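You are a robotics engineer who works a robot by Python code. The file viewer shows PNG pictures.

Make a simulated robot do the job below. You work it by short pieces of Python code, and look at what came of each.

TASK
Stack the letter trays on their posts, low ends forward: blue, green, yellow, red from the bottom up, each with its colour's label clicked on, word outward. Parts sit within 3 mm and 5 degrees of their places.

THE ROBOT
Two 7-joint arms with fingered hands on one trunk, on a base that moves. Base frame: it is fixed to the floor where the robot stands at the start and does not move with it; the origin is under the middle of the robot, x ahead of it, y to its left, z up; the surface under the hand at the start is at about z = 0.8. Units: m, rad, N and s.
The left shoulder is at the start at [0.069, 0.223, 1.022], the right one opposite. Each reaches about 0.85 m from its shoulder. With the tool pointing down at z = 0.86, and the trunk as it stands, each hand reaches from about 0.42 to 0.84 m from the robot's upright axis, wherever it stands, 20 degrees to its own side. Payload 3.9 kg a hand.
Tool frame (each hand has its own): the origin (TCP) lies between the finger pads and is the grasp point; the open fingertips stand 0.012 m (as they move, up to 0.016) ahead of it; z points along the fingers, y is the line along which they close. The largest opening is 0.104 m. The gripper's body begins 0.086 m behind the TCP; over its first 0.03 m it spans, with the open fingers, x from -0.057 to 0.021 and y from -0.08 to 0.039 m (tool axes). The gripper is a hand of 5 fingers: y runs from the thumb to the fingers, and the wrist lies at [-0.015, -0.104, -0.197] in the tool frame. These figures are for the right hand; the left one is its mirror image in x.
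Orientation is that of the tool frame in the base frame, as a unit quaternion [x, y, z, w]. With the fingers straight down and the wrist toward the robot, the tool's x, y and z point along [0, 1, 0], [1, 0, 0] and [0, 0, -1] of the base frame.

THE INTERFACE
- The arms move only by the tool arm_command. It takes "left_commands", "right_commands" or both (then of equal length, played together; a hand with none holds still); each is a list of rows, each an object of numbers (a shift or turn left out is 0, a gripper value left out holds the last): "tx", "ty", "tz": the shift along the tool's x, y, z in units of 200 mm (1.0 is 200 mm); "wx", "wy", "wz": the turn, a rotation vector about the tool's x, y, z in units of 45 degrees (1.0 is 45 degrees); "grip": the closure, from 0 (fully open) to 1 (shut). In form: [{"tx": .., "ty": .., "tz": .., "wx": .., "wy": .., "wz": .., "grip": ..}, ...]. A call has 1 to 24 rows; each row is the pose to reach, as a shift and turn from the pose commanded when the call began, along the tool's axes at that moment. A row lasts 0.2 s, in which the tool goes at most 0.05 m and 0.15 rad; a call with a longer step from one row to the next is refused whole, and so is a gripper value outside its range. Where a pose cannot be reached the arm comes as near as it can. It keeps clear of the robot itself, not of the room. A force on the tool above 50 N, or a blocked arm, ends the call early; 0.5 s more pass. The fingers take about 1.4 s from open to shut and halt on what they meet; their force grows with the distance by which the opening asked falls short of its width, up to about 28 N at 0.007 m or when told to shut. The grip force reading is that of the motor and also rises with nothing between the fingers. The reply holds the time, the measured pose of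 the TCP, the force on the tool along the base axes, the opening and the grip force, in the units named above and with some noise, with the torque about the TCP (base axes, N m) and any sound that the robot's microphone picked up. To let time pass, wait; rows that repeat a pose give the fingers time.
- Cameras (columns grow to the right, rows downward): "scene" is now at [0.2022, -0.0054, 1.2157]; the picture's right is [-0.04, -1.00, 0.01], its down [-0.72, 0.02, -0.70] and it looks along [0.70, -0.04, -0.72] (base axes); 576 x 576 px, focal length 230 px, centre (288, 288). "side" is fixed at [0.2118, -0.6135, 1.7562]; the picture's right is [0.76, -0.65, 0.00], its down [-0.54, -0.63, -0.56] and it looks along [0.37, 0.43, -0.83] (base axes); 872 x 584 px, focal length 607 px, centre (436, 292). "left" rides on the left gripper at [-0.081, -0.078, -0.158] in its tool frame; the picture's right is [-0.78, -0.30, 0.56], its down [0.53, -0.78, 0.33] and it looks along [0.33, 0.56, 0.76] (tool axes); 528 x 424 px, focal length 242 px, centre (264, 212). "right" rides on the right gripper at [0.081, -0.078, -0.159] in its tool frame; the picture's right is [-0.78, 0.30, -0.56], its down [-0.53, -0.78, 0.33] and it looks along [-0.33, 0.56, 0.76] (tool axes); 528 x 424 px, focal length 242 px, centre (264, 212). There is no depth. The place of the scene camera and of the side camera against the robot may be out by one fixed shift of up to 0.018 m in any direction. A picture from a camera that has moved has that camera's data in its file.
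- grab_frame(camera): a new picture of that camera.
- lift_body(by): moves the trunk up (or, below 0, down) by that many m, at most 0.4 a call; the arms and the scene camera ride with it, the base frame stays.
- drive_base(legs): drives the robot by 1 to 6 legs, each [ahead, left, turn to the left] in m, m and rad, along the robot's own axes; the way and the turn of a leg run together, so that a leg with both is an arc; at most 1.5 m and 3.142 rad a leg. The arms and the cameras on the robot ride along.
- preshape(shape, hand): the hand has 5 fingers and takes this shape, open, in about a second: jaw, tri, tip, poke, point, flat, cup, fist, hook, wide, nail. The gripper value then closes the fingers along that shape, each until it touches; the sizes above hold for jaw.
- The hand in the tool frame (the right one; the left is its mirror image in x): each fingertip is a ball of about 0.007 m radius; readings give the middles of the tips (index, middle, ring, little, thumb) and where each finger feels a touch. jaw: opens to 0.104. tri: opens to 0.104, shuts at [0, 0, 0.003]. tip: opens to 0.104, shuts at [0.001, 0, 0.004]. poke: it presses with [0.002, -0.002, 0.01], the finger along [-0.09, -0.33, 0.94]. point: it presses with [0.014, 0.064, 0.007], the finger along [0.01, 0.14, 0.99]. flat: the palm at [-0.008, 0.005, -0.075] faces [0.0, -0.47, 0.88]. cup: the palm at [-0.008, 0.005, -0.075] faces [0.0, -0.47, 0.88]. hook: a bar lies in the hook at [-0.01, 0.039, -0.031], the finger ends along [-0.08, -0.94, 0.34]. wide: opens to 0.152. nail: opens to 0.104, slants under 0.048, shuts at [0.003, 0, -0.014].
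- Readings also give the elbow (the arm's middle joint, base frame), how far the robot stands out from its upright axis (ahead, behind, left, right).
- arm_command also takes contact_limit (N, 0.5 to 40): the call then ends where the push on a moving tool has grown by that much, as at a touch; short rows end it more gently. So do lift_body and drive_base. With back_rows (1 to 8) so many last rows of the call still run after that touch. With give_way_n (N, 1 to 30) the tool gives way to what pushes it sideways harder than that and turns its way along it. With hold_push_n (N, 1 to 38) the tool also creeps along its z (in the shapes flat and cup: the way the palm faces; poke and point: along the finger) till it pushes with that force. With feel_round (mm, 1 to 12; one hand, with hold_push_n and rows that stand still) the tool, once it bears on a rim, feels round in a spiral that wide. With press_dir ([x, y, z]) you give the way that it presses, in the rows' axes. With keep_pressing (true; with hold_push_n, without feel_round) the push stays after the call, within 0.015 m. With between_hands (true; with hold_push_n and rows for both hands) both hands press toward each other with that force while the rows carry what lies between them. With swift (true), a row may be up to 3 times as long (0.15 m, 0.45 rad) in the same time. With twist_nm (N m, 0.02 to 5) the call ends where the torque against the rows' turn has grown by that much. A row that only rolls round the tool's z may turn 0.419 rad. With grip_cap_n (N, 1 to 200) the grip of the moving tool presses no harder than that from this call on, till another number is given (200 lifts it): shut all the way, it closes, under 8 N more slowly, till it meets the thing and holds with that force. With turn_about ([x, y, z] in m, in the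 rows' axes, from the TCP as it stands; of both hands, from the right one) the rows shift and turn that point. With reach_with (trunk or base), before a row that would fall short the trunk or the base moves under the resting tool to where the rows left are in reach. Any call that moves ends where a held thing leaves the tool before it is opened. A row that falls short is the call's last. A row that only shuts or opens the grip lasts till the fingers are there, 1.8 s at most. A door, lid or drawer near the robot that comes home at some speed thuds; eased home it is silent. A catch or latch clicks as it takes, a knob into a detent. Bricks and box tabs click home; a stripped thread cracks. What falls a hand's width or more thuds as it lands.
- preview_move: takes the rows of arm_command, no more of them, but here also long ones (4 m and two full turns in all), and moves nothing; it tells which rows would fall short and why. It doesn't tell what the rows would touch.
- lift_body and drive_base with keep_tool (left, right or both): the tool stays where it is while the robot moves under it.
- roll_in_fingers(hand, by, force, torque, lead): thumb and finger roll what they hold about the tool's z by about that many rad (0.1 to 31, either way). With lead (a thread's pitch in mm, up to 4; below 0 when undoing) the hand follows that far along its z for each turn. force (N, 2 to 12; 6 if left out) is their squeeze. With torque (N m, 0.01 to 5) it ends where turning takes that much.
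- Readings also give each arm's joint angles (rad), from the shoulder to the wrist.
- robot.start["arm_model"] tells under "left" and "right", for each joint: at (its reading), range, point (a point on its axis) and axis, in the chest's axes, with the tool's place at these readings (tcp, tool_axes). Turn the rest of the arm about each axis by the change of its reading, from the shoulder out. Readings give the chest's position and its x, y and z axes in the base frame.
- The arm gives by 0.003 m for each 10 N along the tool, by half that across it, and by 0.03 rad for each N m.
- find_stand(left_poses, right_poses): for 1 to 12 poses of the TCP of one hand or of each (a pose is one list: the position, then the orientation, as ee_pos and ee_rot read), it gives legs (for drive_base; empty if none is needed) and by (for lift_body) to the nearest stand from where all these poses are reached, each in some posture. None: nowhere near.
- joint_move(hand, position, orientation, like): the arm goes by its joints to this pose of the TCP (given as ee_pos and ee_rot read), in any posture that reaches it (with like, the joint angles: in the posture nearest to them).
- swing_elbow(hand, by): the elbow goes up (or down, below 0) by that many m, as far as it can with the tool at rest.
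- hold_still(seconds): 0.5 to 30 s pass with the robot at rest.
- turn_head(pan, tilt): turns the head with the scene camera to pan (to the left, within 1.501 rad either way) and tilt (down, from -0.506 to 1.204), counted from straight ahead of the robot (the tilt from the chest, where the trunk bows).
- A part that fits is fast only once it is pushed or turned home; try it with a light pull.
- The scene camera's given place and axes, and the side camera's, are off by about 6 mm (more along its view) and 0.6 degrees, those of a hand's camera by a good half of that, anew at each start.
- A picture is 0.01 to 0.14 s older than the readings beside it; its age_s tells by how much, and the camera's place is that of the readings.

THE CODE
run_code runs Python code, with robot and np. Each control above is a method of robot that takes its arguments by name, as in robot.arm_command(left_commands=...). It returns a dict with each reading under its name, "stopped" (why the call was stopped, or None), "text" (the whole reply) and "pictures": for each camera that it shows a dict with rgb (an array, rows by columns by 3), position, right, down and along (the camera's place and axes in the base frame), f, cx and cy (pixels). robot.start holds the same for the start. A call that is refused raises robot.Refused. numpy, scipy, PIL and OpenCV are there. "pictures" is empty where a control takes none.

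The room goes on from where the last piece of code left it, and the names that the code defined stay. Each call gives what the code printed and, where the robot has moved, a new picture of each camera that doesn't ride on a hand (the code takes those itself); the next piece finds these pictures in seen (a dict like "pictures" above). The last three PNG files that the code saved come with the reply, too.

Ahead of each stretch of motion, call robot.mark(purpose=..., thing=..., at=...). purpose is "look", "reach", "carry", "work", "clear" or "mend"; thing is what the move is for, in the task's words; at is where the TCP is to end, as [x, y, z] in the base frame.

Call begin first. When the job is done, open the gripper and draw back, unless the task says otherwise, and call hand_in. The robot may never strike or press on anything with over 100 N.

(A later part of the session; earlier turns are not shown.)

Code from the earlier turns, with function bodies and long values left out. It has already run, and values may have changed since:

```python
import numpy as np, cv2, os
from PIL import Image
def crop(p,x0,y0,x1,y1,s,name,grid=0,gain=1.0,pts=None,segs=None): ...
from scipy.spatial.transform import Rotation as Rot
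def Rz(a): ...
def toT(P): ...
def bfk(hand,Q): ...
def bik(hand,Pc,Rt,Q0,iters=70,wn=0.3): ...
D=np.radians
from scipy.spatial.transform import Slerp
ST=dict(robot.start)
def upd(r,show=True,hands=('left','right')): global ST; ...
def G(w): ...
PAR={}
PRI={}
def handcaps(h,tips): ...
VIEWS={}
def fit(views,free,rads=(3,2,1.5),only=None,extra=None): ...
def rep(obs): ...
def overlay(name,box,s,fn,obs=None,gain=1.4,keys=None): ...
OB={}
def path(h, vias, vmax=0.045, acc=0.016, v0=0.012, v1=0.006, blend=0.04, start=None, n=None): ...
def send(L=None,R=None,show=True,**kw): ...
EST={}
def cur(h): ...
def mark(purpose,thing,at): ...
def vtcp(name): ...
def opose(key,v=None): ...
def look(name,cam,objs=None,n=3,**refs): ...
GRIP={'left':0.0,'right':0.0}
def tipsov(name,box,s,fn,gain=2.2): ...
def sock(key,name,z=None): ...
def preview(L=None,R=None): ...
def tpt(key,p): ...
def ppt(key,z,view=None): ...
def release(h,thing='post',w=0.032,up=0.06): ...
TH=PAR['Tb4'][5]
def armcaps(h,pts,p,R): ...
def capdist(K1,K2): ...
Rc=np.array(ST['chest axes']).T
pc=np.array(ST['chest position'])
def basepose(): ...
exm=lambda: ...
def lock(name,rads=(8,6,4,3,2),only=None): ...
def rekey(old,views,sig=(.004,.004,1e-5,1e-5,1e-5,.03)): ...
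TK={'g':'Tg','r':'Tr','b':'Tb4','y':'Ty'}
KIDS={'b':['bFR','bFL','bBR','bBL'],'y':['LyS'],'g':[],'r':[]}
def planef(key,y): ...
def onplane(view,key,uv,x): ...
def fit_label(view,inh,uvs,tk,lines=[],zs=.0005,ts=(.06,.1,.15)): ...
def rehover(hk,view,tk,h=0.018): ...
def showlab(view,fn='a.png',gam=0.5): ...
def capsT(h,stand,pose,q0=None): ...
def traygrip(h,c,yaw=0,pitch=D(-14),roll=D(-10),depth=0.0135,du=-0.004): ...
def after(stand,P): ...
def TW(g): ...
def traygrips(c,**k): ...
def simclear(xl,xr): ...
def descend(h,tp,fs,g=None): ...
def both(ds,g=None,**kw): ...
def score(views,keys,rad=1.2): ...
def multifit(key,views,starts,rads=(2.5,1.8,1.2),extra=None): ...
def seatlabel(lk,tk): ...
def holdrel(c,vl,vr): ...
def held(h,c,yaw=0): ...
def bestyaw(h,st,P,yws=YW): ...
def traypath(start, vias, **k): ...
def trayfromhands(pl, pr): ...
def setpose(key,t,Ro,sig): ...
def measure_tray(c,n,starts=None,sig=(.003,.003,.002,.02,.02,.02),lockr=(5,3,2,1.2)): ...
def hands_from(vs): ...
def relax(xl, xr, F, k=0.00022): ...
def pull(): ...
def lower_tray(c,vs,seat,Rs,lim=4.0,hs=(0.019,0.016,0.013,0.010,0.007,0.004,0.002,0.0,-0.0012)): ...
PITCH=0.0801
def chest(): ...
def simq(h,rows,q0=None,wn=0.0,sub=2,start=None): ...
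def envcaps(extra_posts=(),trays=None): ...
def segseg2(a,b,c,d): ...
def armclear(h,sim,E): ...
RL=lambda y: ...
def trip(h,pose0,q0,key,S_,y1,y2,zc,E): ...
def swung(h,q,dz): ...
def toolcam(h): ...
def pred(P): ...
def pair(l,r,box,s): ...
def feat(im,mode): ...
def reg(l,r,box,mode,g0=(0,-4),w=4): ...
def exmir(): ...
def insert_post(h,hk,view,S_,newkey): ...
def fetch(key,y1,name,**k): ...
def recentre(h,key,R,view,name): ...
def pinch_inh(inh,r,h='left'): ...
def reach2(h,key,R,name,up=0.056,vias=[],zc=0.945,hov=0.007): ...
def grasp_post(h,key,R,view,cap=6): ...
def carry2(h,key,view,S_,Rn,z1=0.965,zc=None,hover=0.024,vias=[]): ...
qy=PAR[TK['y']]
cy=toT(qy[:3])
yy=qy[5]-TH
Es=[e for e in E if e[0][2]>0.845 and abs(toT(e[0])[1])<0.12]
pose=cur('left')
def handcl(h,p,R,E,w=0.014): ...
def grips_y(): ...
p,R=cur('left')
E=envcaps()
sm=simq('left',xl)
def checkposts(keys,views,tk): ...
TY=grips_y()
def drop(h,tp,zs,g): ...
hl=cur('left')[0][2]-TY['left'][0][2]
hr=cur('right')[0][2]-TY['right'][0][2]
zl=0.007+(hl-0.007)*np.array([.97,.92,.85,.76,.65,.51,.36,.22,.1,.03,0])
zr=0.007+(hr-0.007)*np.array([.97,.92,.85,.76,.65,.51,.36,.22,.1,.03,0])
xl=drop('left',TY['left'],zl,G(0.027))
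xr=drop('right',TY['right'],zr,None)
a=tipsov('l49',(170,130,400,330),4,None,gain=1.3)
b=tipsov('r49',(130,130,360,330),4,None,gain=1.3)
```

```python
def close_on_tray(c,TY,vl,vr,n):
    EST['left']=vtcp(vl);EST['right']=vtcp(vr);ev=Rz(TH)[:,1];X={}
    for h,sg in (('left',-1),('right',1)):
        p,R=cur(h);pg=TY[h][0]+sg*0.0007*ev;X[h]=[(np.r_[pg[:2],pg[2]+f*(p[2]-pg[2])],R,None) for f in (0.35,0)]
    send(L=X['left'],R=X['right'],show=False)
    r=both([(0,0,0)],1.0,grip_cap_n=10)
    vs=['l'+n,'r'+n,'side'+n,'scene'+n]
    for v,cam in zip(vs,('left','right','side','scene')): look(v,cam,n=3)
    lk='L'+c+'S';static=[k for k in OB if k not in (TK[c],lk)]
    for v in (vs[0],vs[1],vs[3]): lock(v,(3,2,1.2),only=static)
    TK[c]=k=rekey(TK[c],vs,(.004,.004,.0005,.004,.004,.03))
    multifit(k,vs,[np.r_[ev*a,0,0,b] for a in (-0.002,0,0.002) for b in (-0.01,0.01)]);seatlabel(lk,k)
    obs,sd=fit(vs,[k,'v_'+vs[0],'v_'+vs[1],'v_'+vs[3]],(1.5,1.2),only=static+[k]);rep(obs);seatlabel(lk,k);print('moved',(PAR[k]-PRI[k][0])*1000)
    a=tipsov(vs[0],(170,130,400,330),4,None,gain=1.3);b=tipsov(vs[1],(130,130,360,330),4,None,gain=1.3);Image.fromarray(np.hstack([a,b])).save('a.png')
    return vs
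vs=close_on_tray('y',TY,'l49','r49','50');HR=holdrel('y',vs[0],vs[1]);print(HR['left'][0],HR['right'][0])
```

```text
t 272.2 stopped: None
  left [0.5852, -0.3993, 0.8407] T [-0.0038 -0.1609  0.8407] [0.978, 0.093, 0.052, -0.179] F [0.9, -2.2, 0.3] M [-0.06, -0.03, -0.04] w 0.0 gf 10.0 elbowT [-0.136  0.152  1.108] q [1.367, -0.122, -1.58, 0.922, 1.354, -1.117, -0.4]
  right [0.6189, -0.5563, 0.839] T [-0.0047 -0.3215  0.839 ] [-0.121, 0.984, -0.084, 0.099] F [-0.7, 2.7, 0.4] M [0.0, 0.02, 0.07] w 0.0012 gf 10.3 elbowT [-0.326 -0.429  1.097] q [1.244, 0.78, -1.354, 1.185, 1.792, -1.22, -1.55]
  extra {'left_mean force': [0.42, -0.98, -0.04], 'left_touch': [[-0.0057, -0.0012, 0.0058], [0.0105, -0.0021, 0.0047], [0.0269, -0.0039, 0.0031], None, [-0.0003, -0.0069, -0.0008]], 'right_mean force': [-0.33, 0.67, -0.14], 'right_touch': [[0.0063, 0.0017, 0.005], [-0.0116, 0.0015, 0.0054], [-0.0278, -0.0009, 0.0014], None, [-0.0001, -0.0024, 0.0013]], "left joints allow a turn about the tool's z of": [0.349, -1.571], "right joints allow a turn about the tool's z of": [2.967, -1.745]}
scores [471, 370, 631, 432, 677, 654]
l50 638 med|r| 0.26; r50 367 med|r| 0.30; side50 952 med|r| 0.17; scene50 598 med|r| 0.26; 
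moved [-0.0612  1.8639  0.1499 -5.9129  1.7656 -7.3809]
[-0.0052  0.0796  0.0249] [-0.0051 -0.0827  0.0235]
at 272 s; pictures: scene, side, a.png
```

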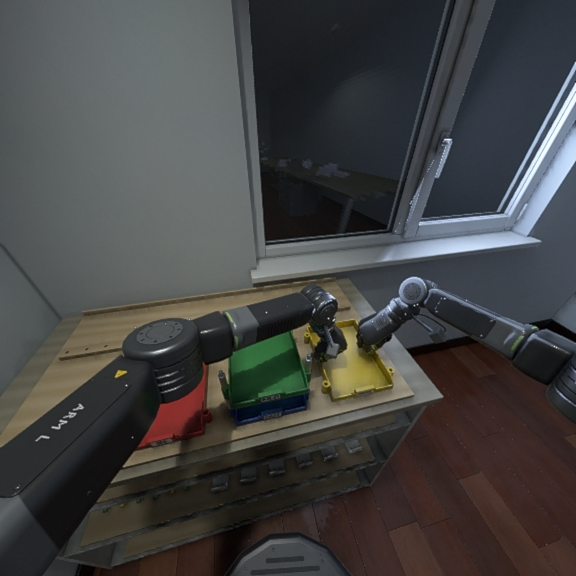

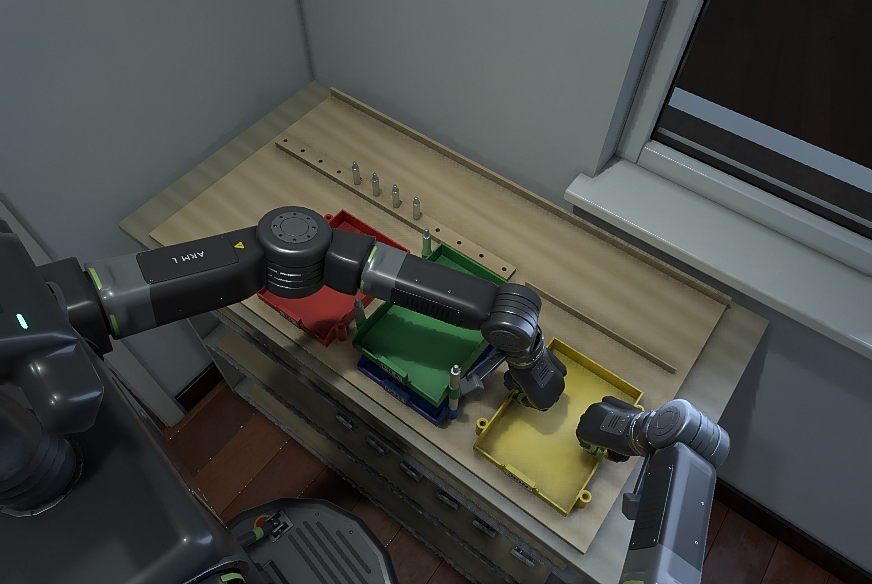

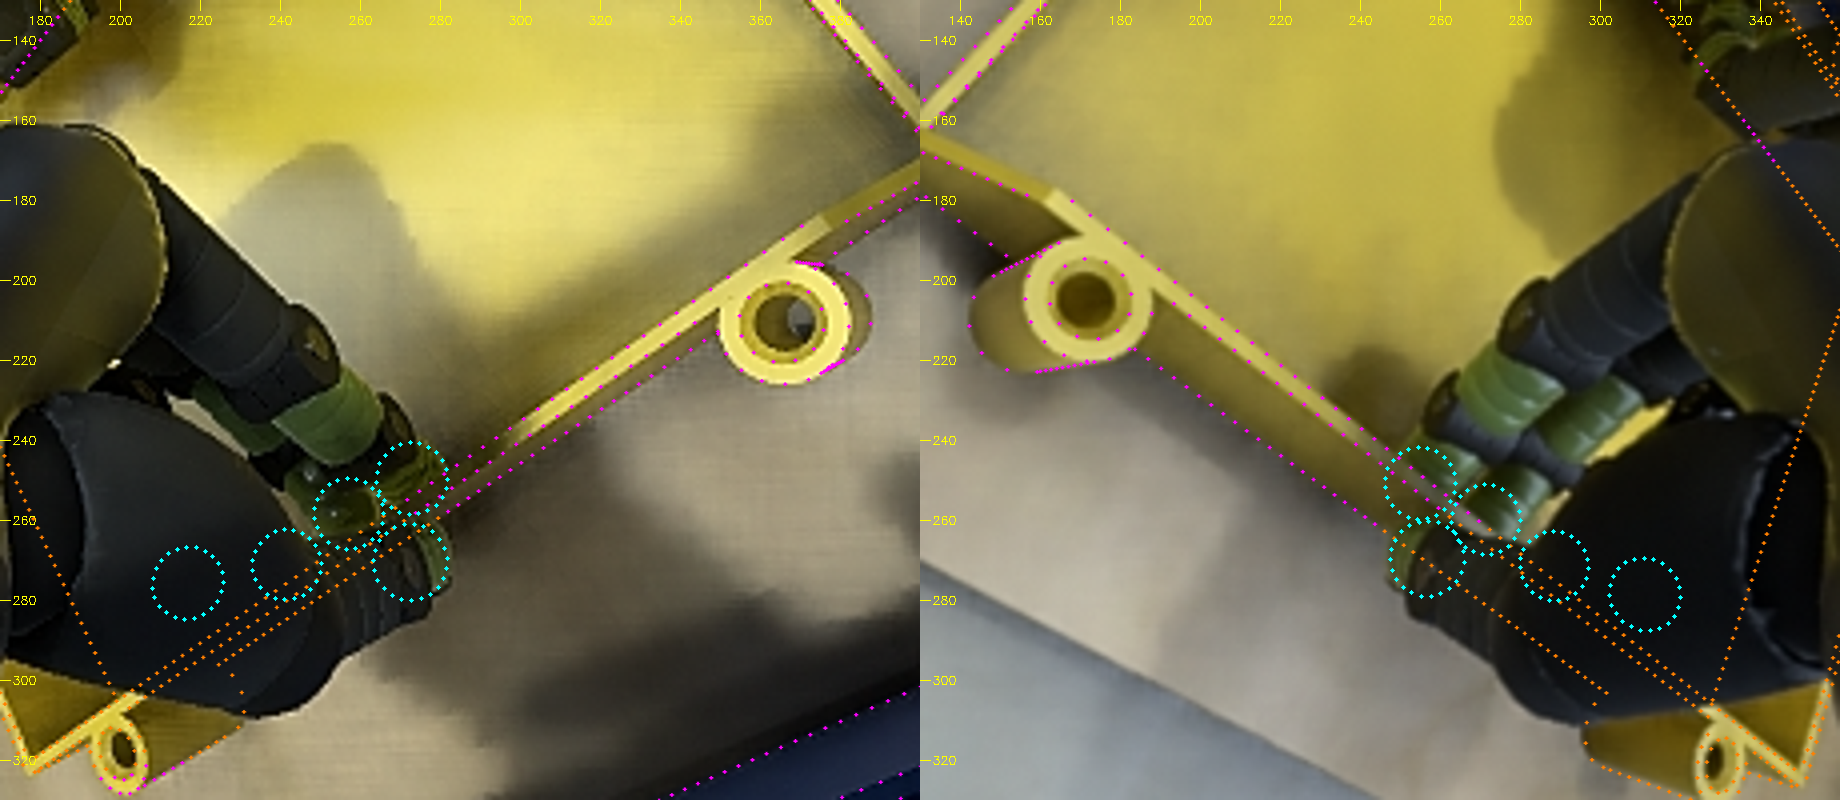

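```python
hands_from(vs);t,R,_=opose(TK['y']);tg_,Rg_,_=opose(TK['g']);Rg_=Rz(PAR[TK['g']][5]);seat=tg_+[0,0,PITCH];print(seat)
mark('carry','yellow tray',seat+Rg_@HR['right'][0])
xl,xr,xt=traypath((t,R),[(np.r_[t[:2],1.016],Rg_),(np.r_[seat[:2],1.014],Rg_),(seat+[0,0,0.0215],Rg_)],vmax=0.032,v0=0.003,v1=0.003,acc=0.011,blend=0.04)
xl,xr=relax(xl,xr,np.array([0.4,-3,0]),0.00016)
print(len(xl),preview(L=[a[:2] for a in xl],R=[a[:2] for a in xr])[:25]);print(np.array([toT(a[0]) for a in xt]).T.round(3))
sl_,sr_=simq('left',xl),simq('right',xr);print(armclear('left',sl_,Es).min(0),armclear('right',sr_,Es).min(0),min(a[1] for a in sl_+sr_))
r=send(L=xl,R=xr)
k,vs=measure_tray('y','51',lockr=(4,2,1.2));print('to seat',Rz(-TH)@(PAR[k][:3]-seat)*1000)
Image.fromarray(np.hstack([overlay(vs[0],(220,60,528,320),3,None),overlay(vs[1],(0,60,308,320),3,None)])).save('a.png')
overlay(vs[2],(330,180,560,440),4,'b.png');
```

```text
[ 0.5517 -0.2421  0.9742]
18 every row is in reach
lef
[[ 0.001  0.001  0.001  0.001  0.001  0.001  0.001  0.001  0.    -0.    -0.001 -0.001 -0.001 -0.002 -0.002 -0.002 -0.003 -0.003]
 [-0.238 -0.238 -0.238 -0.238 -0.238 -0.238 -0.238 -0.23  -0.201 -0.169 -0.137 -0.105 -0.073 -0.045 -0.023 -0.007 -0.    -0.   ]
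 [ 0.821  0.834  0.853  0.879  0.911  0.943  0.974  1.004  1.016  1.015  1.015  1.015  1.015  1.014  1.013  1.01   1.002  0.996]]
[0.089  0.074  0.0575 0.0452 0.0221 0.0388 0.0489] [0.3059 0.2914 0.2109 0.1611 0.1658 0.1835 0.1418] 0.2810588924064137
t 277.0 stopped: None
  left [0.5307, -0.1674, 1.0211] T [-0.007   0.0773  1.0211] [0.977, 0.097, 0.053, -0.182] F [0.9, 0.9, -1.1] M [-0.06, -0.05, 0.0] w 0.0 gf 10.0 elbowT [-0.127  0.386  1.186] q [1.625, 0.618, -1.391, 1.717, 1.58, -1.436, -0.351]
  right [0.5678, -0.3225, 1.0206] T [-0.0042 -0.0821  1.0206] [-0.121, 0.984, -0.083, 0.098] F [0.1, -2.0, -0.7] M [-0.03, 0.02, 0.1] w 0.0015 gf 9.8 elbowT [-0.24  -0.355  1.176] q [1.585, 0.468, -1.363, 1.492, 1.738, -1.325, -0.822]
  extra {'left_touch': [[-0.0064, -0.0017, 0.006], [0.0114, -0.0033, 0.0033], [0.0273, -0.0042, 0.0014], None, [0.0005, -0.0073, -0.0011]], 'right_touch': [[0.006, -0.0015, 0.0042], [-0.01, -0.0012, 0.0055], [-0.0284, -0.0022, 0.0015], None, [-0.0003, -0.0034, 0.0024]], "left joints allow a turn about the tool's z of": [2.094, -2.793], "right joints allow a turn about the tool's z of": [2.793, -2.269]}
scores [401, 440, 730, 403, 468]
l51 1028 med|r| 0.19; r51 649 med|r| 0.27; side51 823 med|r| 0.16; scene51 932 med|r| 0.27; 
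tray T [-0.0003 -0.0004  0.9953] yaw 0.016924198466430396 up [-0.005  -0.0017  1.    ] vs hands [ 0.1 -0.3 -0.5  5.5 -6.3 22. ] sd [0.1 0.1 0.1 0.8 0.7 0.4]
to seat [ 2.2557 -0.3092 21.0292]
at 277 s; pictures: scene, side, a.png, b.png
```

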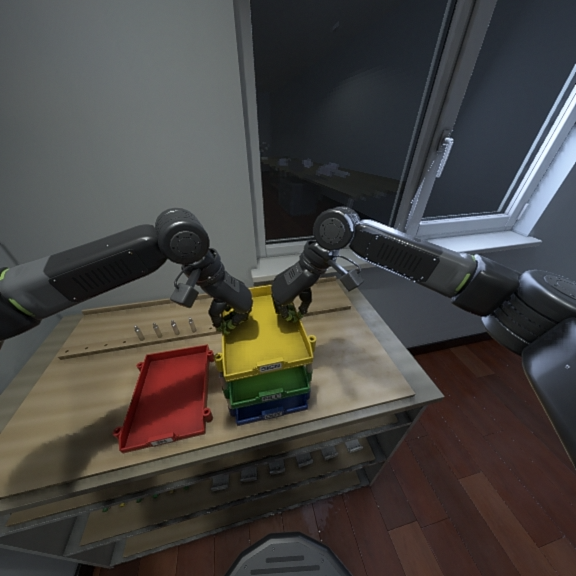

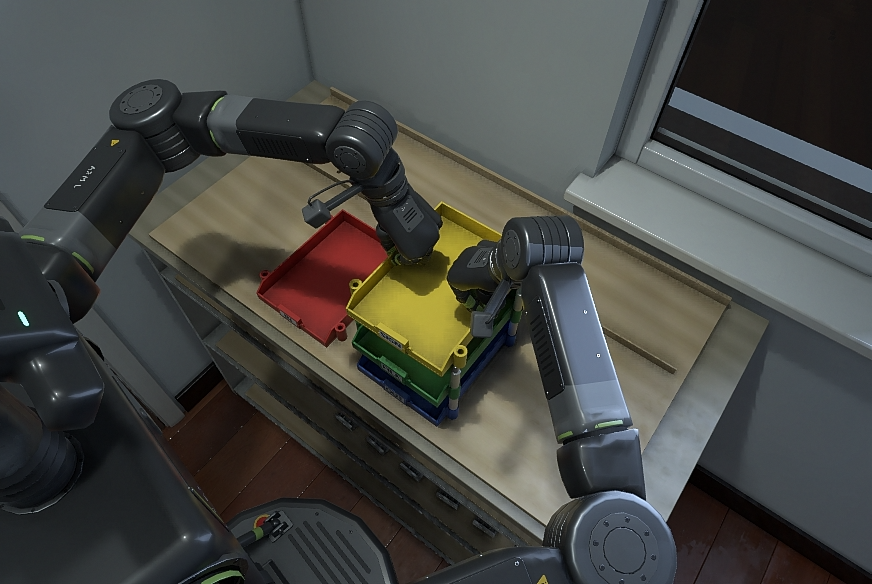

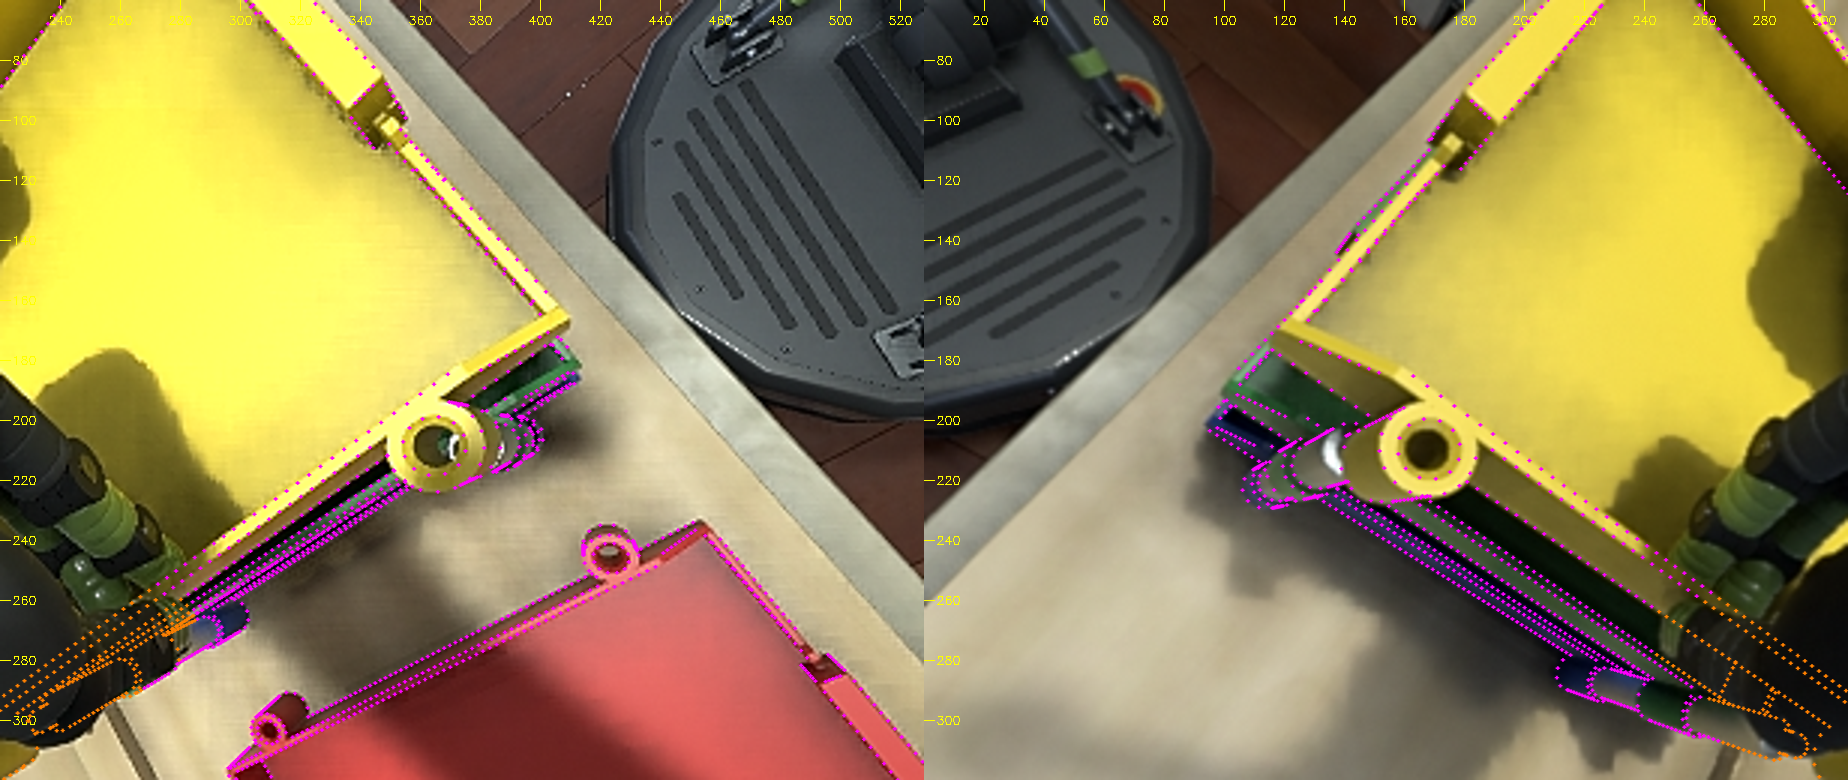

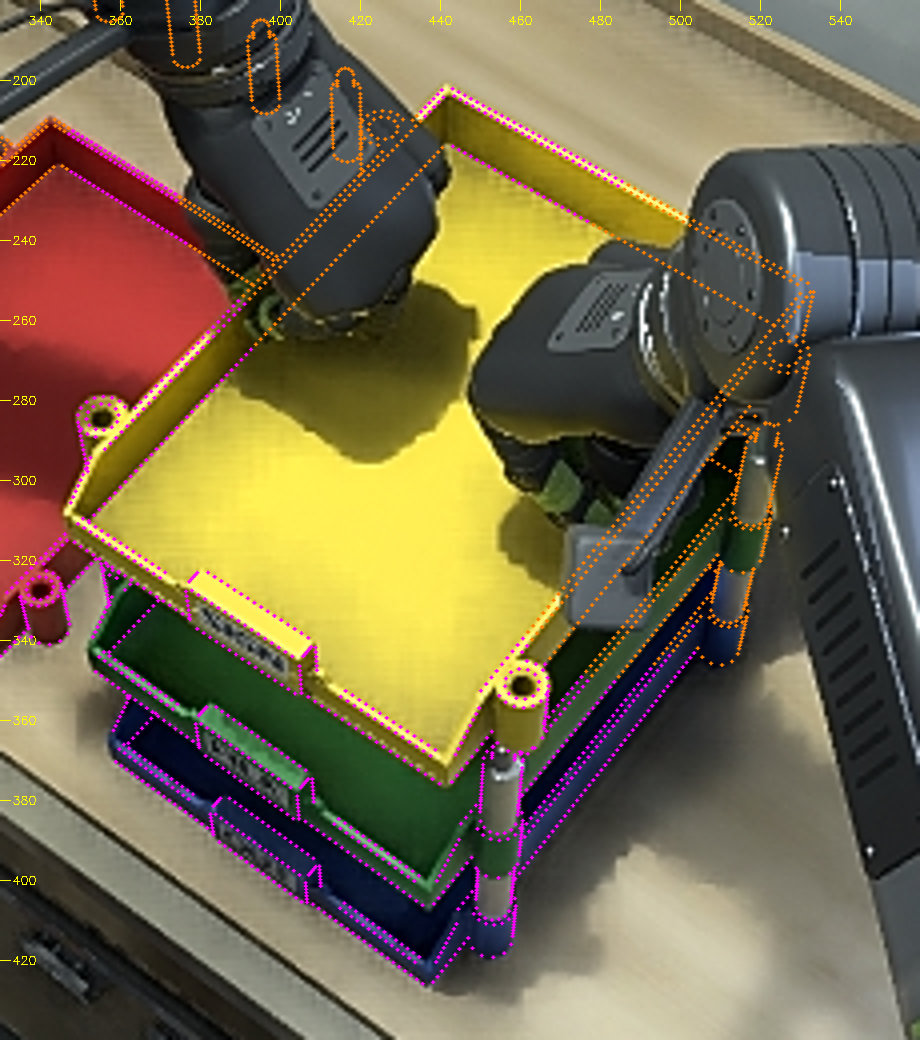

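```python
r=lower_tray('y',vs,seat,Rg_,lim=5,hs=(0.0195,0.0175,0.015,0.0125,0.010,0.007,0.004,0.002,0.0,-0.001,-0.002))
HR0=HR;HR=holdrel('y',vs[0],vs[1])
k,vs=measure_tray('y','52',lockr=(3,2,1.2));print('seat error',Rz(-TH)@(PAR[k][:3]-seat)*1000)
Image.fromarray(np.hstack([overlay(vs[0],(220,60,528,320),3,None),overlay(vs[1],(0,60,308,320),3,None)])).save('a.png')
crop(VIEWS[vs[2]]['p'],330,190,550,440,4,'b.png',20,1.4);
```

```text
t 279.7 stopped: None
  left [0.5282, -0.167, 1.0011] T [-0.0093  0.0782  1.0011] [0.978, 0.085, 0.049, -0.181] F [1.5, -0.3, 0.8] M [-0.07, -0.01, -0.01] w 0.0004 gf 10.6 elbowT [-0.127  0.391  1.176] q [1.576, 0.623, -1.407, 1.719, 1.553, -1.403, -0.382]
  right [0.5618, -0.3239, 0.9989] T [-0.0103 -0.0822  0.9989] [-0.109, 0.986, -0.085, 0.096] F [-0.4, 1.9, 2.4] M [-0.05, -0.05, 0.14] w 0.0006 gf 10.2 elbowT [-0.246 -0.361  1.168] q [1.55, 0.487, -1.395, 1.531, 1.705, -1.272, -0.791]
  extra {'left_touch': [[-0.0062, -0.0018, 0.0057], [0.0102, -0.0015, 0.0044], [0.0271, -0.0043, 0.0024], None, [-0.0005, -0.0071, -0.0011]], 'right_touch': [[0.0064, 0.0004, 0.0041], [-0.0113, 0.0002, 0.0045], [-0.0281, -0.001, 0.0009], None, [0.0002, -0.0034, 0.0017]], "left joints allow a turn about the tool's z of": [2.094, -2.793], "right joints allow a turn about the tool's z of": [2.967, -2.269]}
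scores [751, 751, 751, 751, 751]
l52 926 med|r| 0.19; r52 671 med|r| 0.29; side52 760 med|r| 0.15; scene52 866 med|r| 0.28; 
tray T [-0.0036 -0.0001  0.9741] yaw -0.007096272946625709 up [-0.0011 -0.0005  1.    ] vs hands [-0.1 -0.  -0.1 -0.9 -3.2 -0.8] sd [0.1 0.1 0.1 0.8 0.7 0.4]
seat error [-1.0008 -0.0075 -0.1418]
at 280 s; pictures: scene, side, a.png, b.png
```

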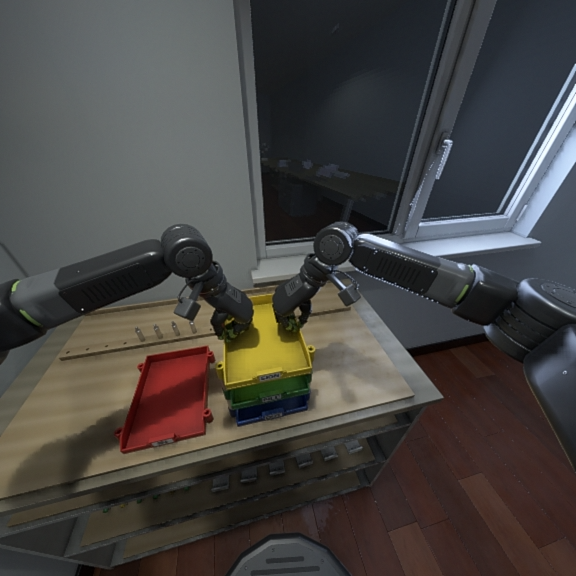

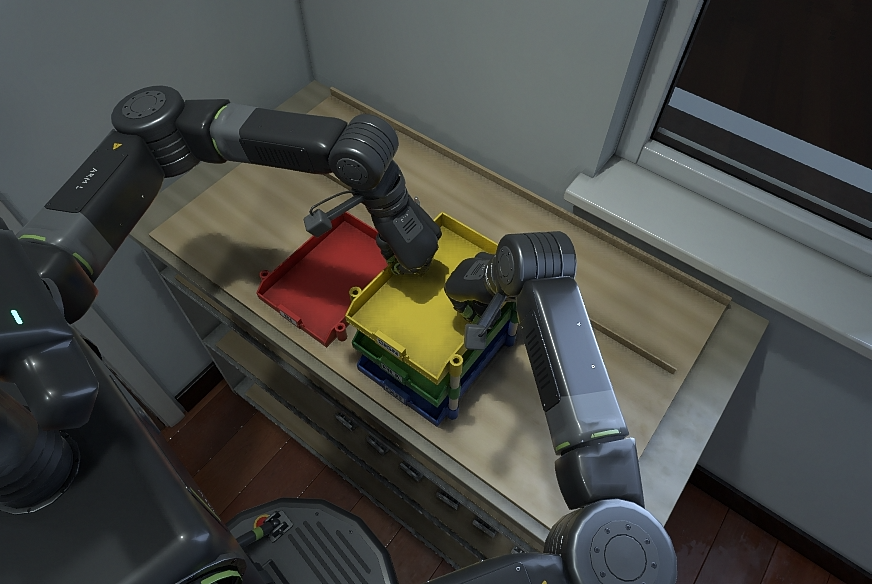

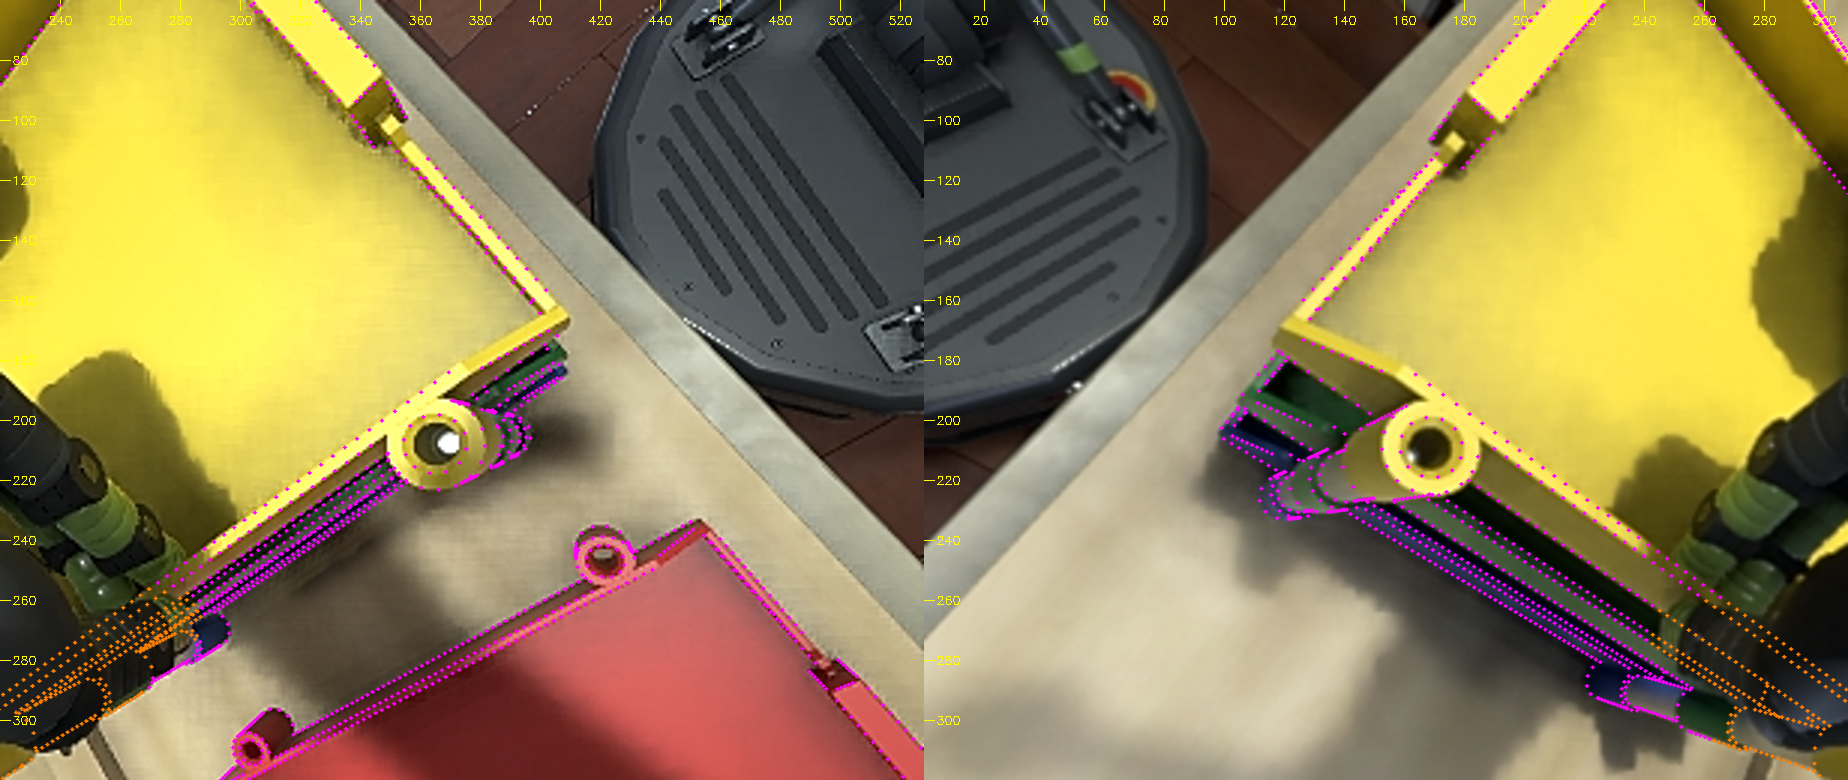

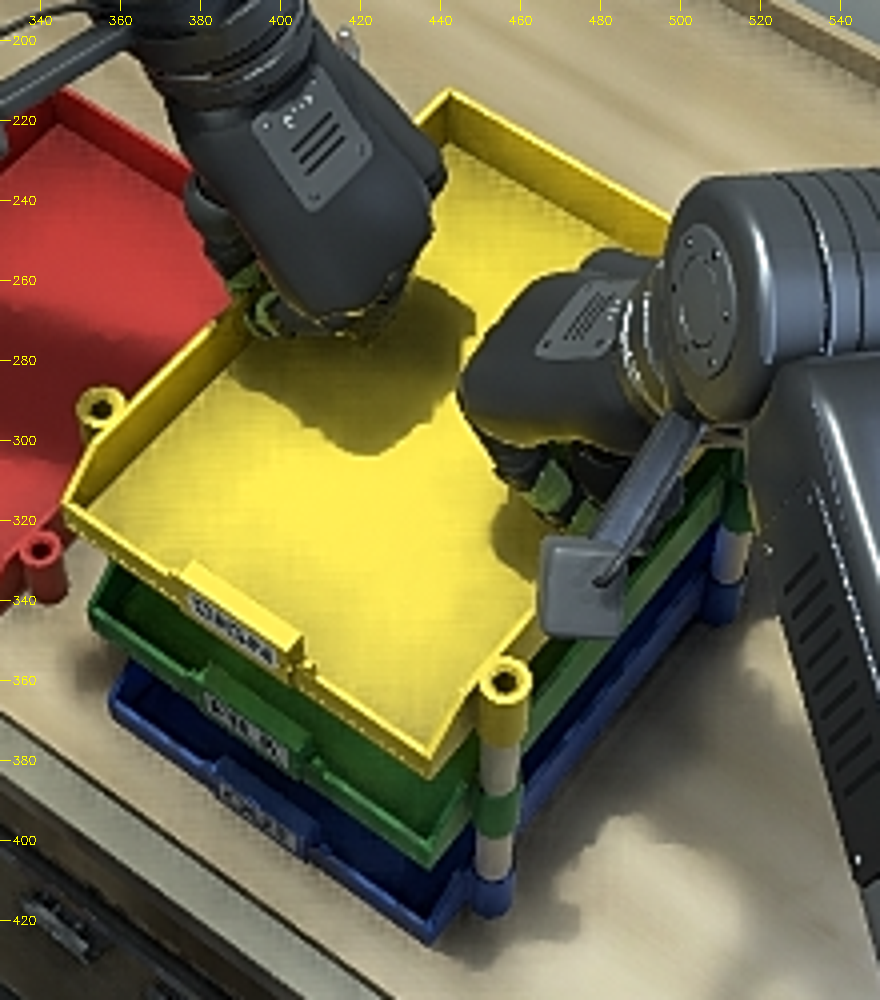

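```python
y_=TK['y'];SY={n:sock(y_,n) for n in ('FR','FL','BR','BL')}
# point cloud of the finished three-level stack (table frame), with radii
def stackpts():
    P=[];s=PAR['s_tray']
    for c in 'bgy':
        k=TK[c]
        for sg in (-1,1):
            for a in np.linspace(-.1,s[0],12): P.append((*toT(tpt(k,[a,sg*s[1],s[2]-.003])),.003))
            P.append((*toT(tpt(k,[-s[0],sg*s[1],.014])),.003))
            for a in (-1,1):
                for z in np.linspace(0,.08 if c!='y' else .088,7): P.append((*toT(tpt(k,[a*s[6],sg*s[7],z])),.008 if z<.085 else .004))
        for b in np.linspace(-.07,.07,8): P+= [(*toT(tpt(k,[-s[0],b,.027 if abs(b)<.035 else .014])),.004),(*toT(tpt(k,[s[0],b,s[2]-.003])),.003)]
    return np.array(P)
SP=stackpts()
def ptclear(K,P=None):
    P=SP if P is None else P;out=[]
    for a,b,r in K:
        e=b-a;t=np.clip((P[:,:3]-a)@e/max(e@e,1e-12),0,1);out.append((np.linalg.norm(P[:,:3]-a-t[:,None]*e,axis=1)-P[:,3]-r).min())
    return np.array(out)
JW=np.array([[0.006,.021,.004],[-.011,.021,.004],[-.027,.022,0],[-.042,.024,-.012],[0,-.022,.003]])
def fullcaps(h,pts,p,R):
    m=np.array([1,1,1.]) if h=='right' else np.array([-1,1,1.]);K=[(p+R@a,p+R@b,r) for a,b,r in handcaps(h,JW*m)];A=armcaps(h,pts,p,R)[-6:]
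    cm=A[4][0]+(pts[6]-A[4][0])*0.1;A[4]=(cm,cm+1e-4,.021);return K+A
def ikset(h,stand,pose,J3=(-.7,-1.1,-1.5,-1.9)):
    u,v,hd,dz=stand;Rb=Rz(hd);P=Rb.T@(np.array([pose[0]-u,pose[1]-v,pose[2]-dz]));Rr=Rc.T@Rb.T@pose[3]
    if h=='left': M=np.diag([1,-1,1.]);P=P@M;Rr=M@Rr@np.diag([-1,1,1.])
    Q0=np.array([[1.0+(-j-.7)*.55,0.3,j,1.2,0.9+(-j-.7)*.7,-1.3+(-j-.7)*.4,0.] for j in J3]);n=len(Q0)
    Q,e,m=bik('right',np.tile((P-pc)@Rc,(n,1)),np.tile(Rr,(n,1,1)),Q0,iters=22,wn=0.0)
    pts=pc+bfk('right',Q)[2]@Rc.T
    if h=='left': pts=pts*[1,-1,1]
    return Q,np.where(e<0.002,m,-1),pts@Rb.T+[u,v,dz]
cr=toT(PAR[TK['r']][:3]);b,h0=basepose();bt=toT(np.r_[b,0]);NOW=(bt[0],bt[1],h0-TH)
import time;t0=time.time();res=[]
for st in [NOW,(-.5,.1,0),(-.5,.16,0),(-.5,.2,.15),(-.5,.26,0),(-.5,.26,-.15),(-.5,.32,0),(-.55,.26,0)]:
  for dz in (0,0.09):
    for du,pit,roll in ((0,-20,-10),(0,-24,0),(-.05,-20,-25),(-.05,-20,-35),(-.05,-20,-45),(-.055,-14,-45)):
      for s_ in (0,.06,.12):
        g=traygrip('right',cr+[0,s_,0],0,D(pit),D(roll),.0125,du);Q,m,pts=ikset('right',(*st,dz),g)
        for i in range(len(Q)):
            if m[i]>0.1: c=ptclear(fullcaps('right',pts[i],np.array(g[:3]),g[3]));res.append((s_,round(c.min(),3),np.round(st,2).tolist(),dz,du,pit,roll,round(m[i],2),c.argmin(),Q[i].round(2),pts[i][3].round(2)))
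print(time.time()-t0)
for s_ in (0,.06,.12):
    for a in sorted([a for a in res if a[0]==s_],key=lambda a:-a[1])[:10]: print(*a)
    print(' from here:')
    for a in sorted([a for a in res if a[0]==s_ and a[2][1]<.06],key=lambda a:-a[1])[:4]: print(*a)
```

```text
11.085190057754517
0 0.019 [-0.5, 0.2, 0.15] 0 0 -24 0 0.6 16 [ 1.61  0.46 -1.96  1.44  1.75 -0.98 -0.51] [-0.13 -0.1   1.17]
0 0.019 [-0.5, 0.2, 0.15] 0.09 0 -24 0 0.56 16 [ 1.44  0.39 -2.01  1.28  1.7  -0.85 -0.57] [-0.13 -0.08  1.21]
0 0.018 [-0.5, 0.2, 0.15] 0.09 0 -24 0 0.84 15 [ 1.25  0.44 -1.68  1.28  1.46 -1.05 -0.57] [-0.15 -0.09  1.16]
0 0.017 [-0.5, 0.16, 0.0] 0.09 0 -24 0 0.47 15 [ 1.39  0.07 -1.95  0.99  1.76 -0.94 -0.7 ] [-0.16 -0.07  1.19]
0 0.017 [-0.5, 0.26, 0.0] 0.09 0 -24 0 0.6 15 [ 1.42  0.33 -1.97  1.19  1.75 -0.91 -0.78] [-0.17 -0.05  1.2 ]
0 0.016 [-0.5, 0.16, 0.0] 0 0 -24 0 0.54 15 [ 1.56  0.14 -1.91  1.18  1.8  -1.04 -0.6 ] [-0.15 -0.09  1.16]
0 0.015 [-0.5, 0.1, 0.0] 0 0 -24 0 0.37 15 [ 1.53 -0.03 -1.89  1.    1.82 -1.07 -0.6 ] [-0.15 -0.09  1.15]
0 0.014 [-0.5, 0.1, 0.0] 0.09 0 -24 0 0.29 15 [ 1.35 -0.11 -1.93  0.79  1.78 -0.98 -0.71] [-0.17 -0.07  1.18]
0 0.014 [-0.5, 0.32, 0.0] 0.09 0 -24 0 0.6 15 [ 1.42  0.47 -1.96  1.24  1.76 -0.91 -0.87] [-0.18 -0.03  1.21]
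0 0.011 [-0.5, 0.26, 0.0] 0 0 -24 0 0.64 15 [ 1.58  0.4  -1.93  1.35  1.79 -1.03 -0.7 ] [-0.17 -0.07  1.17]
 from here:
0 0.006 [-0.49, 0.05, -0.18] 0 -0.05 -20 -45 0.34 16 [ 0.95 -0.06 -1.46  1.61  0.36 -1.21 -0.5 ] [-0.25 -0.18  0.98]
0 0.006 [-0.49, 0.05, -0.18] 0 -0.05 -20 -45 0.34 16 [ 1.18 -0.06 -1.69  1.61  0.48 -1.11 -0.26] [-0.21 -0.19  1.04]
0 0.006 [-0.49, 0.05, -0.18] 0 -0.05 -20 -45 0.28 16 [ 1.43 -0.12 -1.94  1.61  0.59 -0.97  0.03] [-0.19 -0.17  1.12]
0 0.006 [-0.49, 0.05, -0.18] 0 -0.05 -20 -45 0.15 16 [ 1.68 -0.25 -2.19  1.61  0.65 -0.79  0.35] [-0.19 -0.13  1.19]
0.06 0.056 [-0.5, 0.26, -0.15] 0.09 -0.05 -20 -45 0.77 15 [ 0.7   0.37 -1.31  1.74  0.31 -0.95 -0.73] [-0.33 -0.09  1.03]
0.06 0.056 [-0.5, 0.32, 0.0] 0.09 -0.05 -20 -45 0.61 16 [ 0.57  0.66 -1.17  1.91  0.31 -0.9  -0.71] [-0.33 -0.09  1.04]
0.06 0.056 [-0.55, 0.26, 0.0] 0.09 -0.05 -20 -45 0.83 16 [ 0.71  0.46 -1.22  1.68  0.35 -0.91 -0.72] [-0.33 -0.09  1.04]
0.06 0.056 [-0.55, 0.26, 0.0] 0.09 -0.05 -20 -45 0.38 16 [ 1.41  0.37 -2.18  1.68  0.26 -0.68  0.24] [-0.23 -0.06  1.2 ]
0.06 0.054 [-0.5, 0.26, -0.15] 0.09 -0.05 -20 -45 0.36 15 [ 1.4   0.24 -2.2   1.74  0.23 -0.73  0.25] [-0.21 -0.07  1.19]
0.06 0.053 [-0.5, 0.32, 0.0] 0.09 -0.05 -20 -45 0.61 15 [ 0.86  0.71 -1.53  1.91  0.26 -0.83 -0.4 ] [-0.29 -0.1   1.09]
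0.06 0.053 [-0.5, 0.32, 0.0] 0.09 -0.05 -20 -45 0.35 15 [ 1.39  0.58 -2.21  1.91  0.09 -0.74  0.27] [-0.21 -0.07  1.2 ]
0.06 0.053 [-0.55, 0.26, 0.0] 0 -0.05 -20 -45 0.37 15 [ 1.66  0.4  -2.2   1.87  0.47 -0.72  0.19] [-0.22 -0.08  1.19]
0.06 0.053 [-0.55, 0.26, 0.0] 0.09 -0.05 -20 -45 0.83 15 [ 0.95  0.5  -1.54  1.68  0.36 -0.83 -0.43] [-0.29 -0.1   1.09]
0.06 0.053 [-0.55, 0.26, 0.0] 0.09 -0.05 -20 -45 0.68 15 [ 1.2   0.46 -1.89  1.68  0.33 -0.74 -0.1 ] [-0.25 -0.09  1.15]
 from here:
0.06 0.047 [-0.49, 0.05, -0.18] 0.09 -0.05 -20 -45 0.15 15 [ 0.82 -0.25 -1.56  1.21  0.22 -0.98 -0.47] [-0.28 -0.12  1.05]
0.06 0.045 [-0.49, 0.05, -0.18] 0.09 -0.05 -20 -45 0.13 15 [ 1.01 -0.27 -1.79  1.21  0.35 -0.92 -0.23] [-0.24 -0.12  1.09]
0.06 0.044 [-0.49, 0.05, -0.18] 0.09 -0.055 -14 -45 0.21 16 [ 0.76 -0.19 -1.51  1.28  0.17 -0.91 -0.45] [-0.29 -0.13  1.03]
0.06 0.041 [-0.49, 0.05, -0.18] 0.09 -0.055 -14 -45 0.2 15 [ 0.97 -0.2  -1.75  1.28  0.27 -0.86 -0.18] [-0.25 -0.14  1.08]
0.12 0.079 [-0.55, 0.26, 0.0] 0.09 -0.05 -20 -45 0.7 15 [ 0.76  0.3  -1.29  1.58  0.29 -0.95 -0.63] [-0.31 -0.04  1.04]
0.12 0.076 [-0.5, 0.26, -0.15] 0.09 -0.05 -20 -45 0.61 15 [ 0.74  0.21 -1.39  1.64  0.25 -0.99 -0.63] [-0.31 -0.04  1.03]
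0.12 0.076 [-0.55, 0.26, 0.0] 0.09 -0.055 -14 -45 0.74 15 [ 0.7   0.34 -1.24  1.62  0.3  -0.86 -0.63] [-0.33 -0.06  1.03]
0.12 0.075 [-0.5, 0.26, -0.15] 0.09 -0.055 -14 -45 0.66 15 [ 0.69  0.26 -1.34  1.67  0.26 -0.89 -0.63] [-0.33 -0.06  1.02]
0.12 0.075 [-0.5, 0.32, 0.0] 0.09 -0.05 -20 -45 0.67 15 [ 0.64  0.51 -1.26  1.84  0.24 -0.98 -0.61] [-0.31 -0.05  1.03]
0.12 0.075 [-0.5, 0.32, 0.0] 0.09 -0.055 -14 -45 0.65 15 [ 0.57  0.55 -1.2   1.87  0.25 -0.87 -0.61] [-0.32 -0.06  1.03]
0.12 0.072 [-0.55, 0.26, 0.0] 0.09 -0.05 -20 -45 0.73 15 [ 0.99  0.33 -1.59  1.58  0.34 -0.88 -0.35] [-0.27 -0.05  1.09]
0.12 0.072 [-0.55, 0.26, 0.0] 0.09 -0.05 -20 -45 0.65 15 [ 1.23  0.29 -1.92  1.58  0.36 -0.79 -0.03] [-0.23 -0.04  1.15]
0.12 0.072 [-0.55, 0.26, 0.0] 0.09 -0.05 -20 -45 0.35 15 [ 1.43  0.18 -2.21  1.58  0.33 -0.71  0.31] [-0.21 -0.    1.2 ]
0.12 0.069 [-0.55, 0.26, 0.0] 0.09 -0.05 -20 -35 0.66 15 [ 0.81  0.26 -1.25  1.51  0.49 -1.05 -0.67] [-0.3  -0.03  1.05]
 from here:
at 280 s; pictures: none, as the robot has not moved
```

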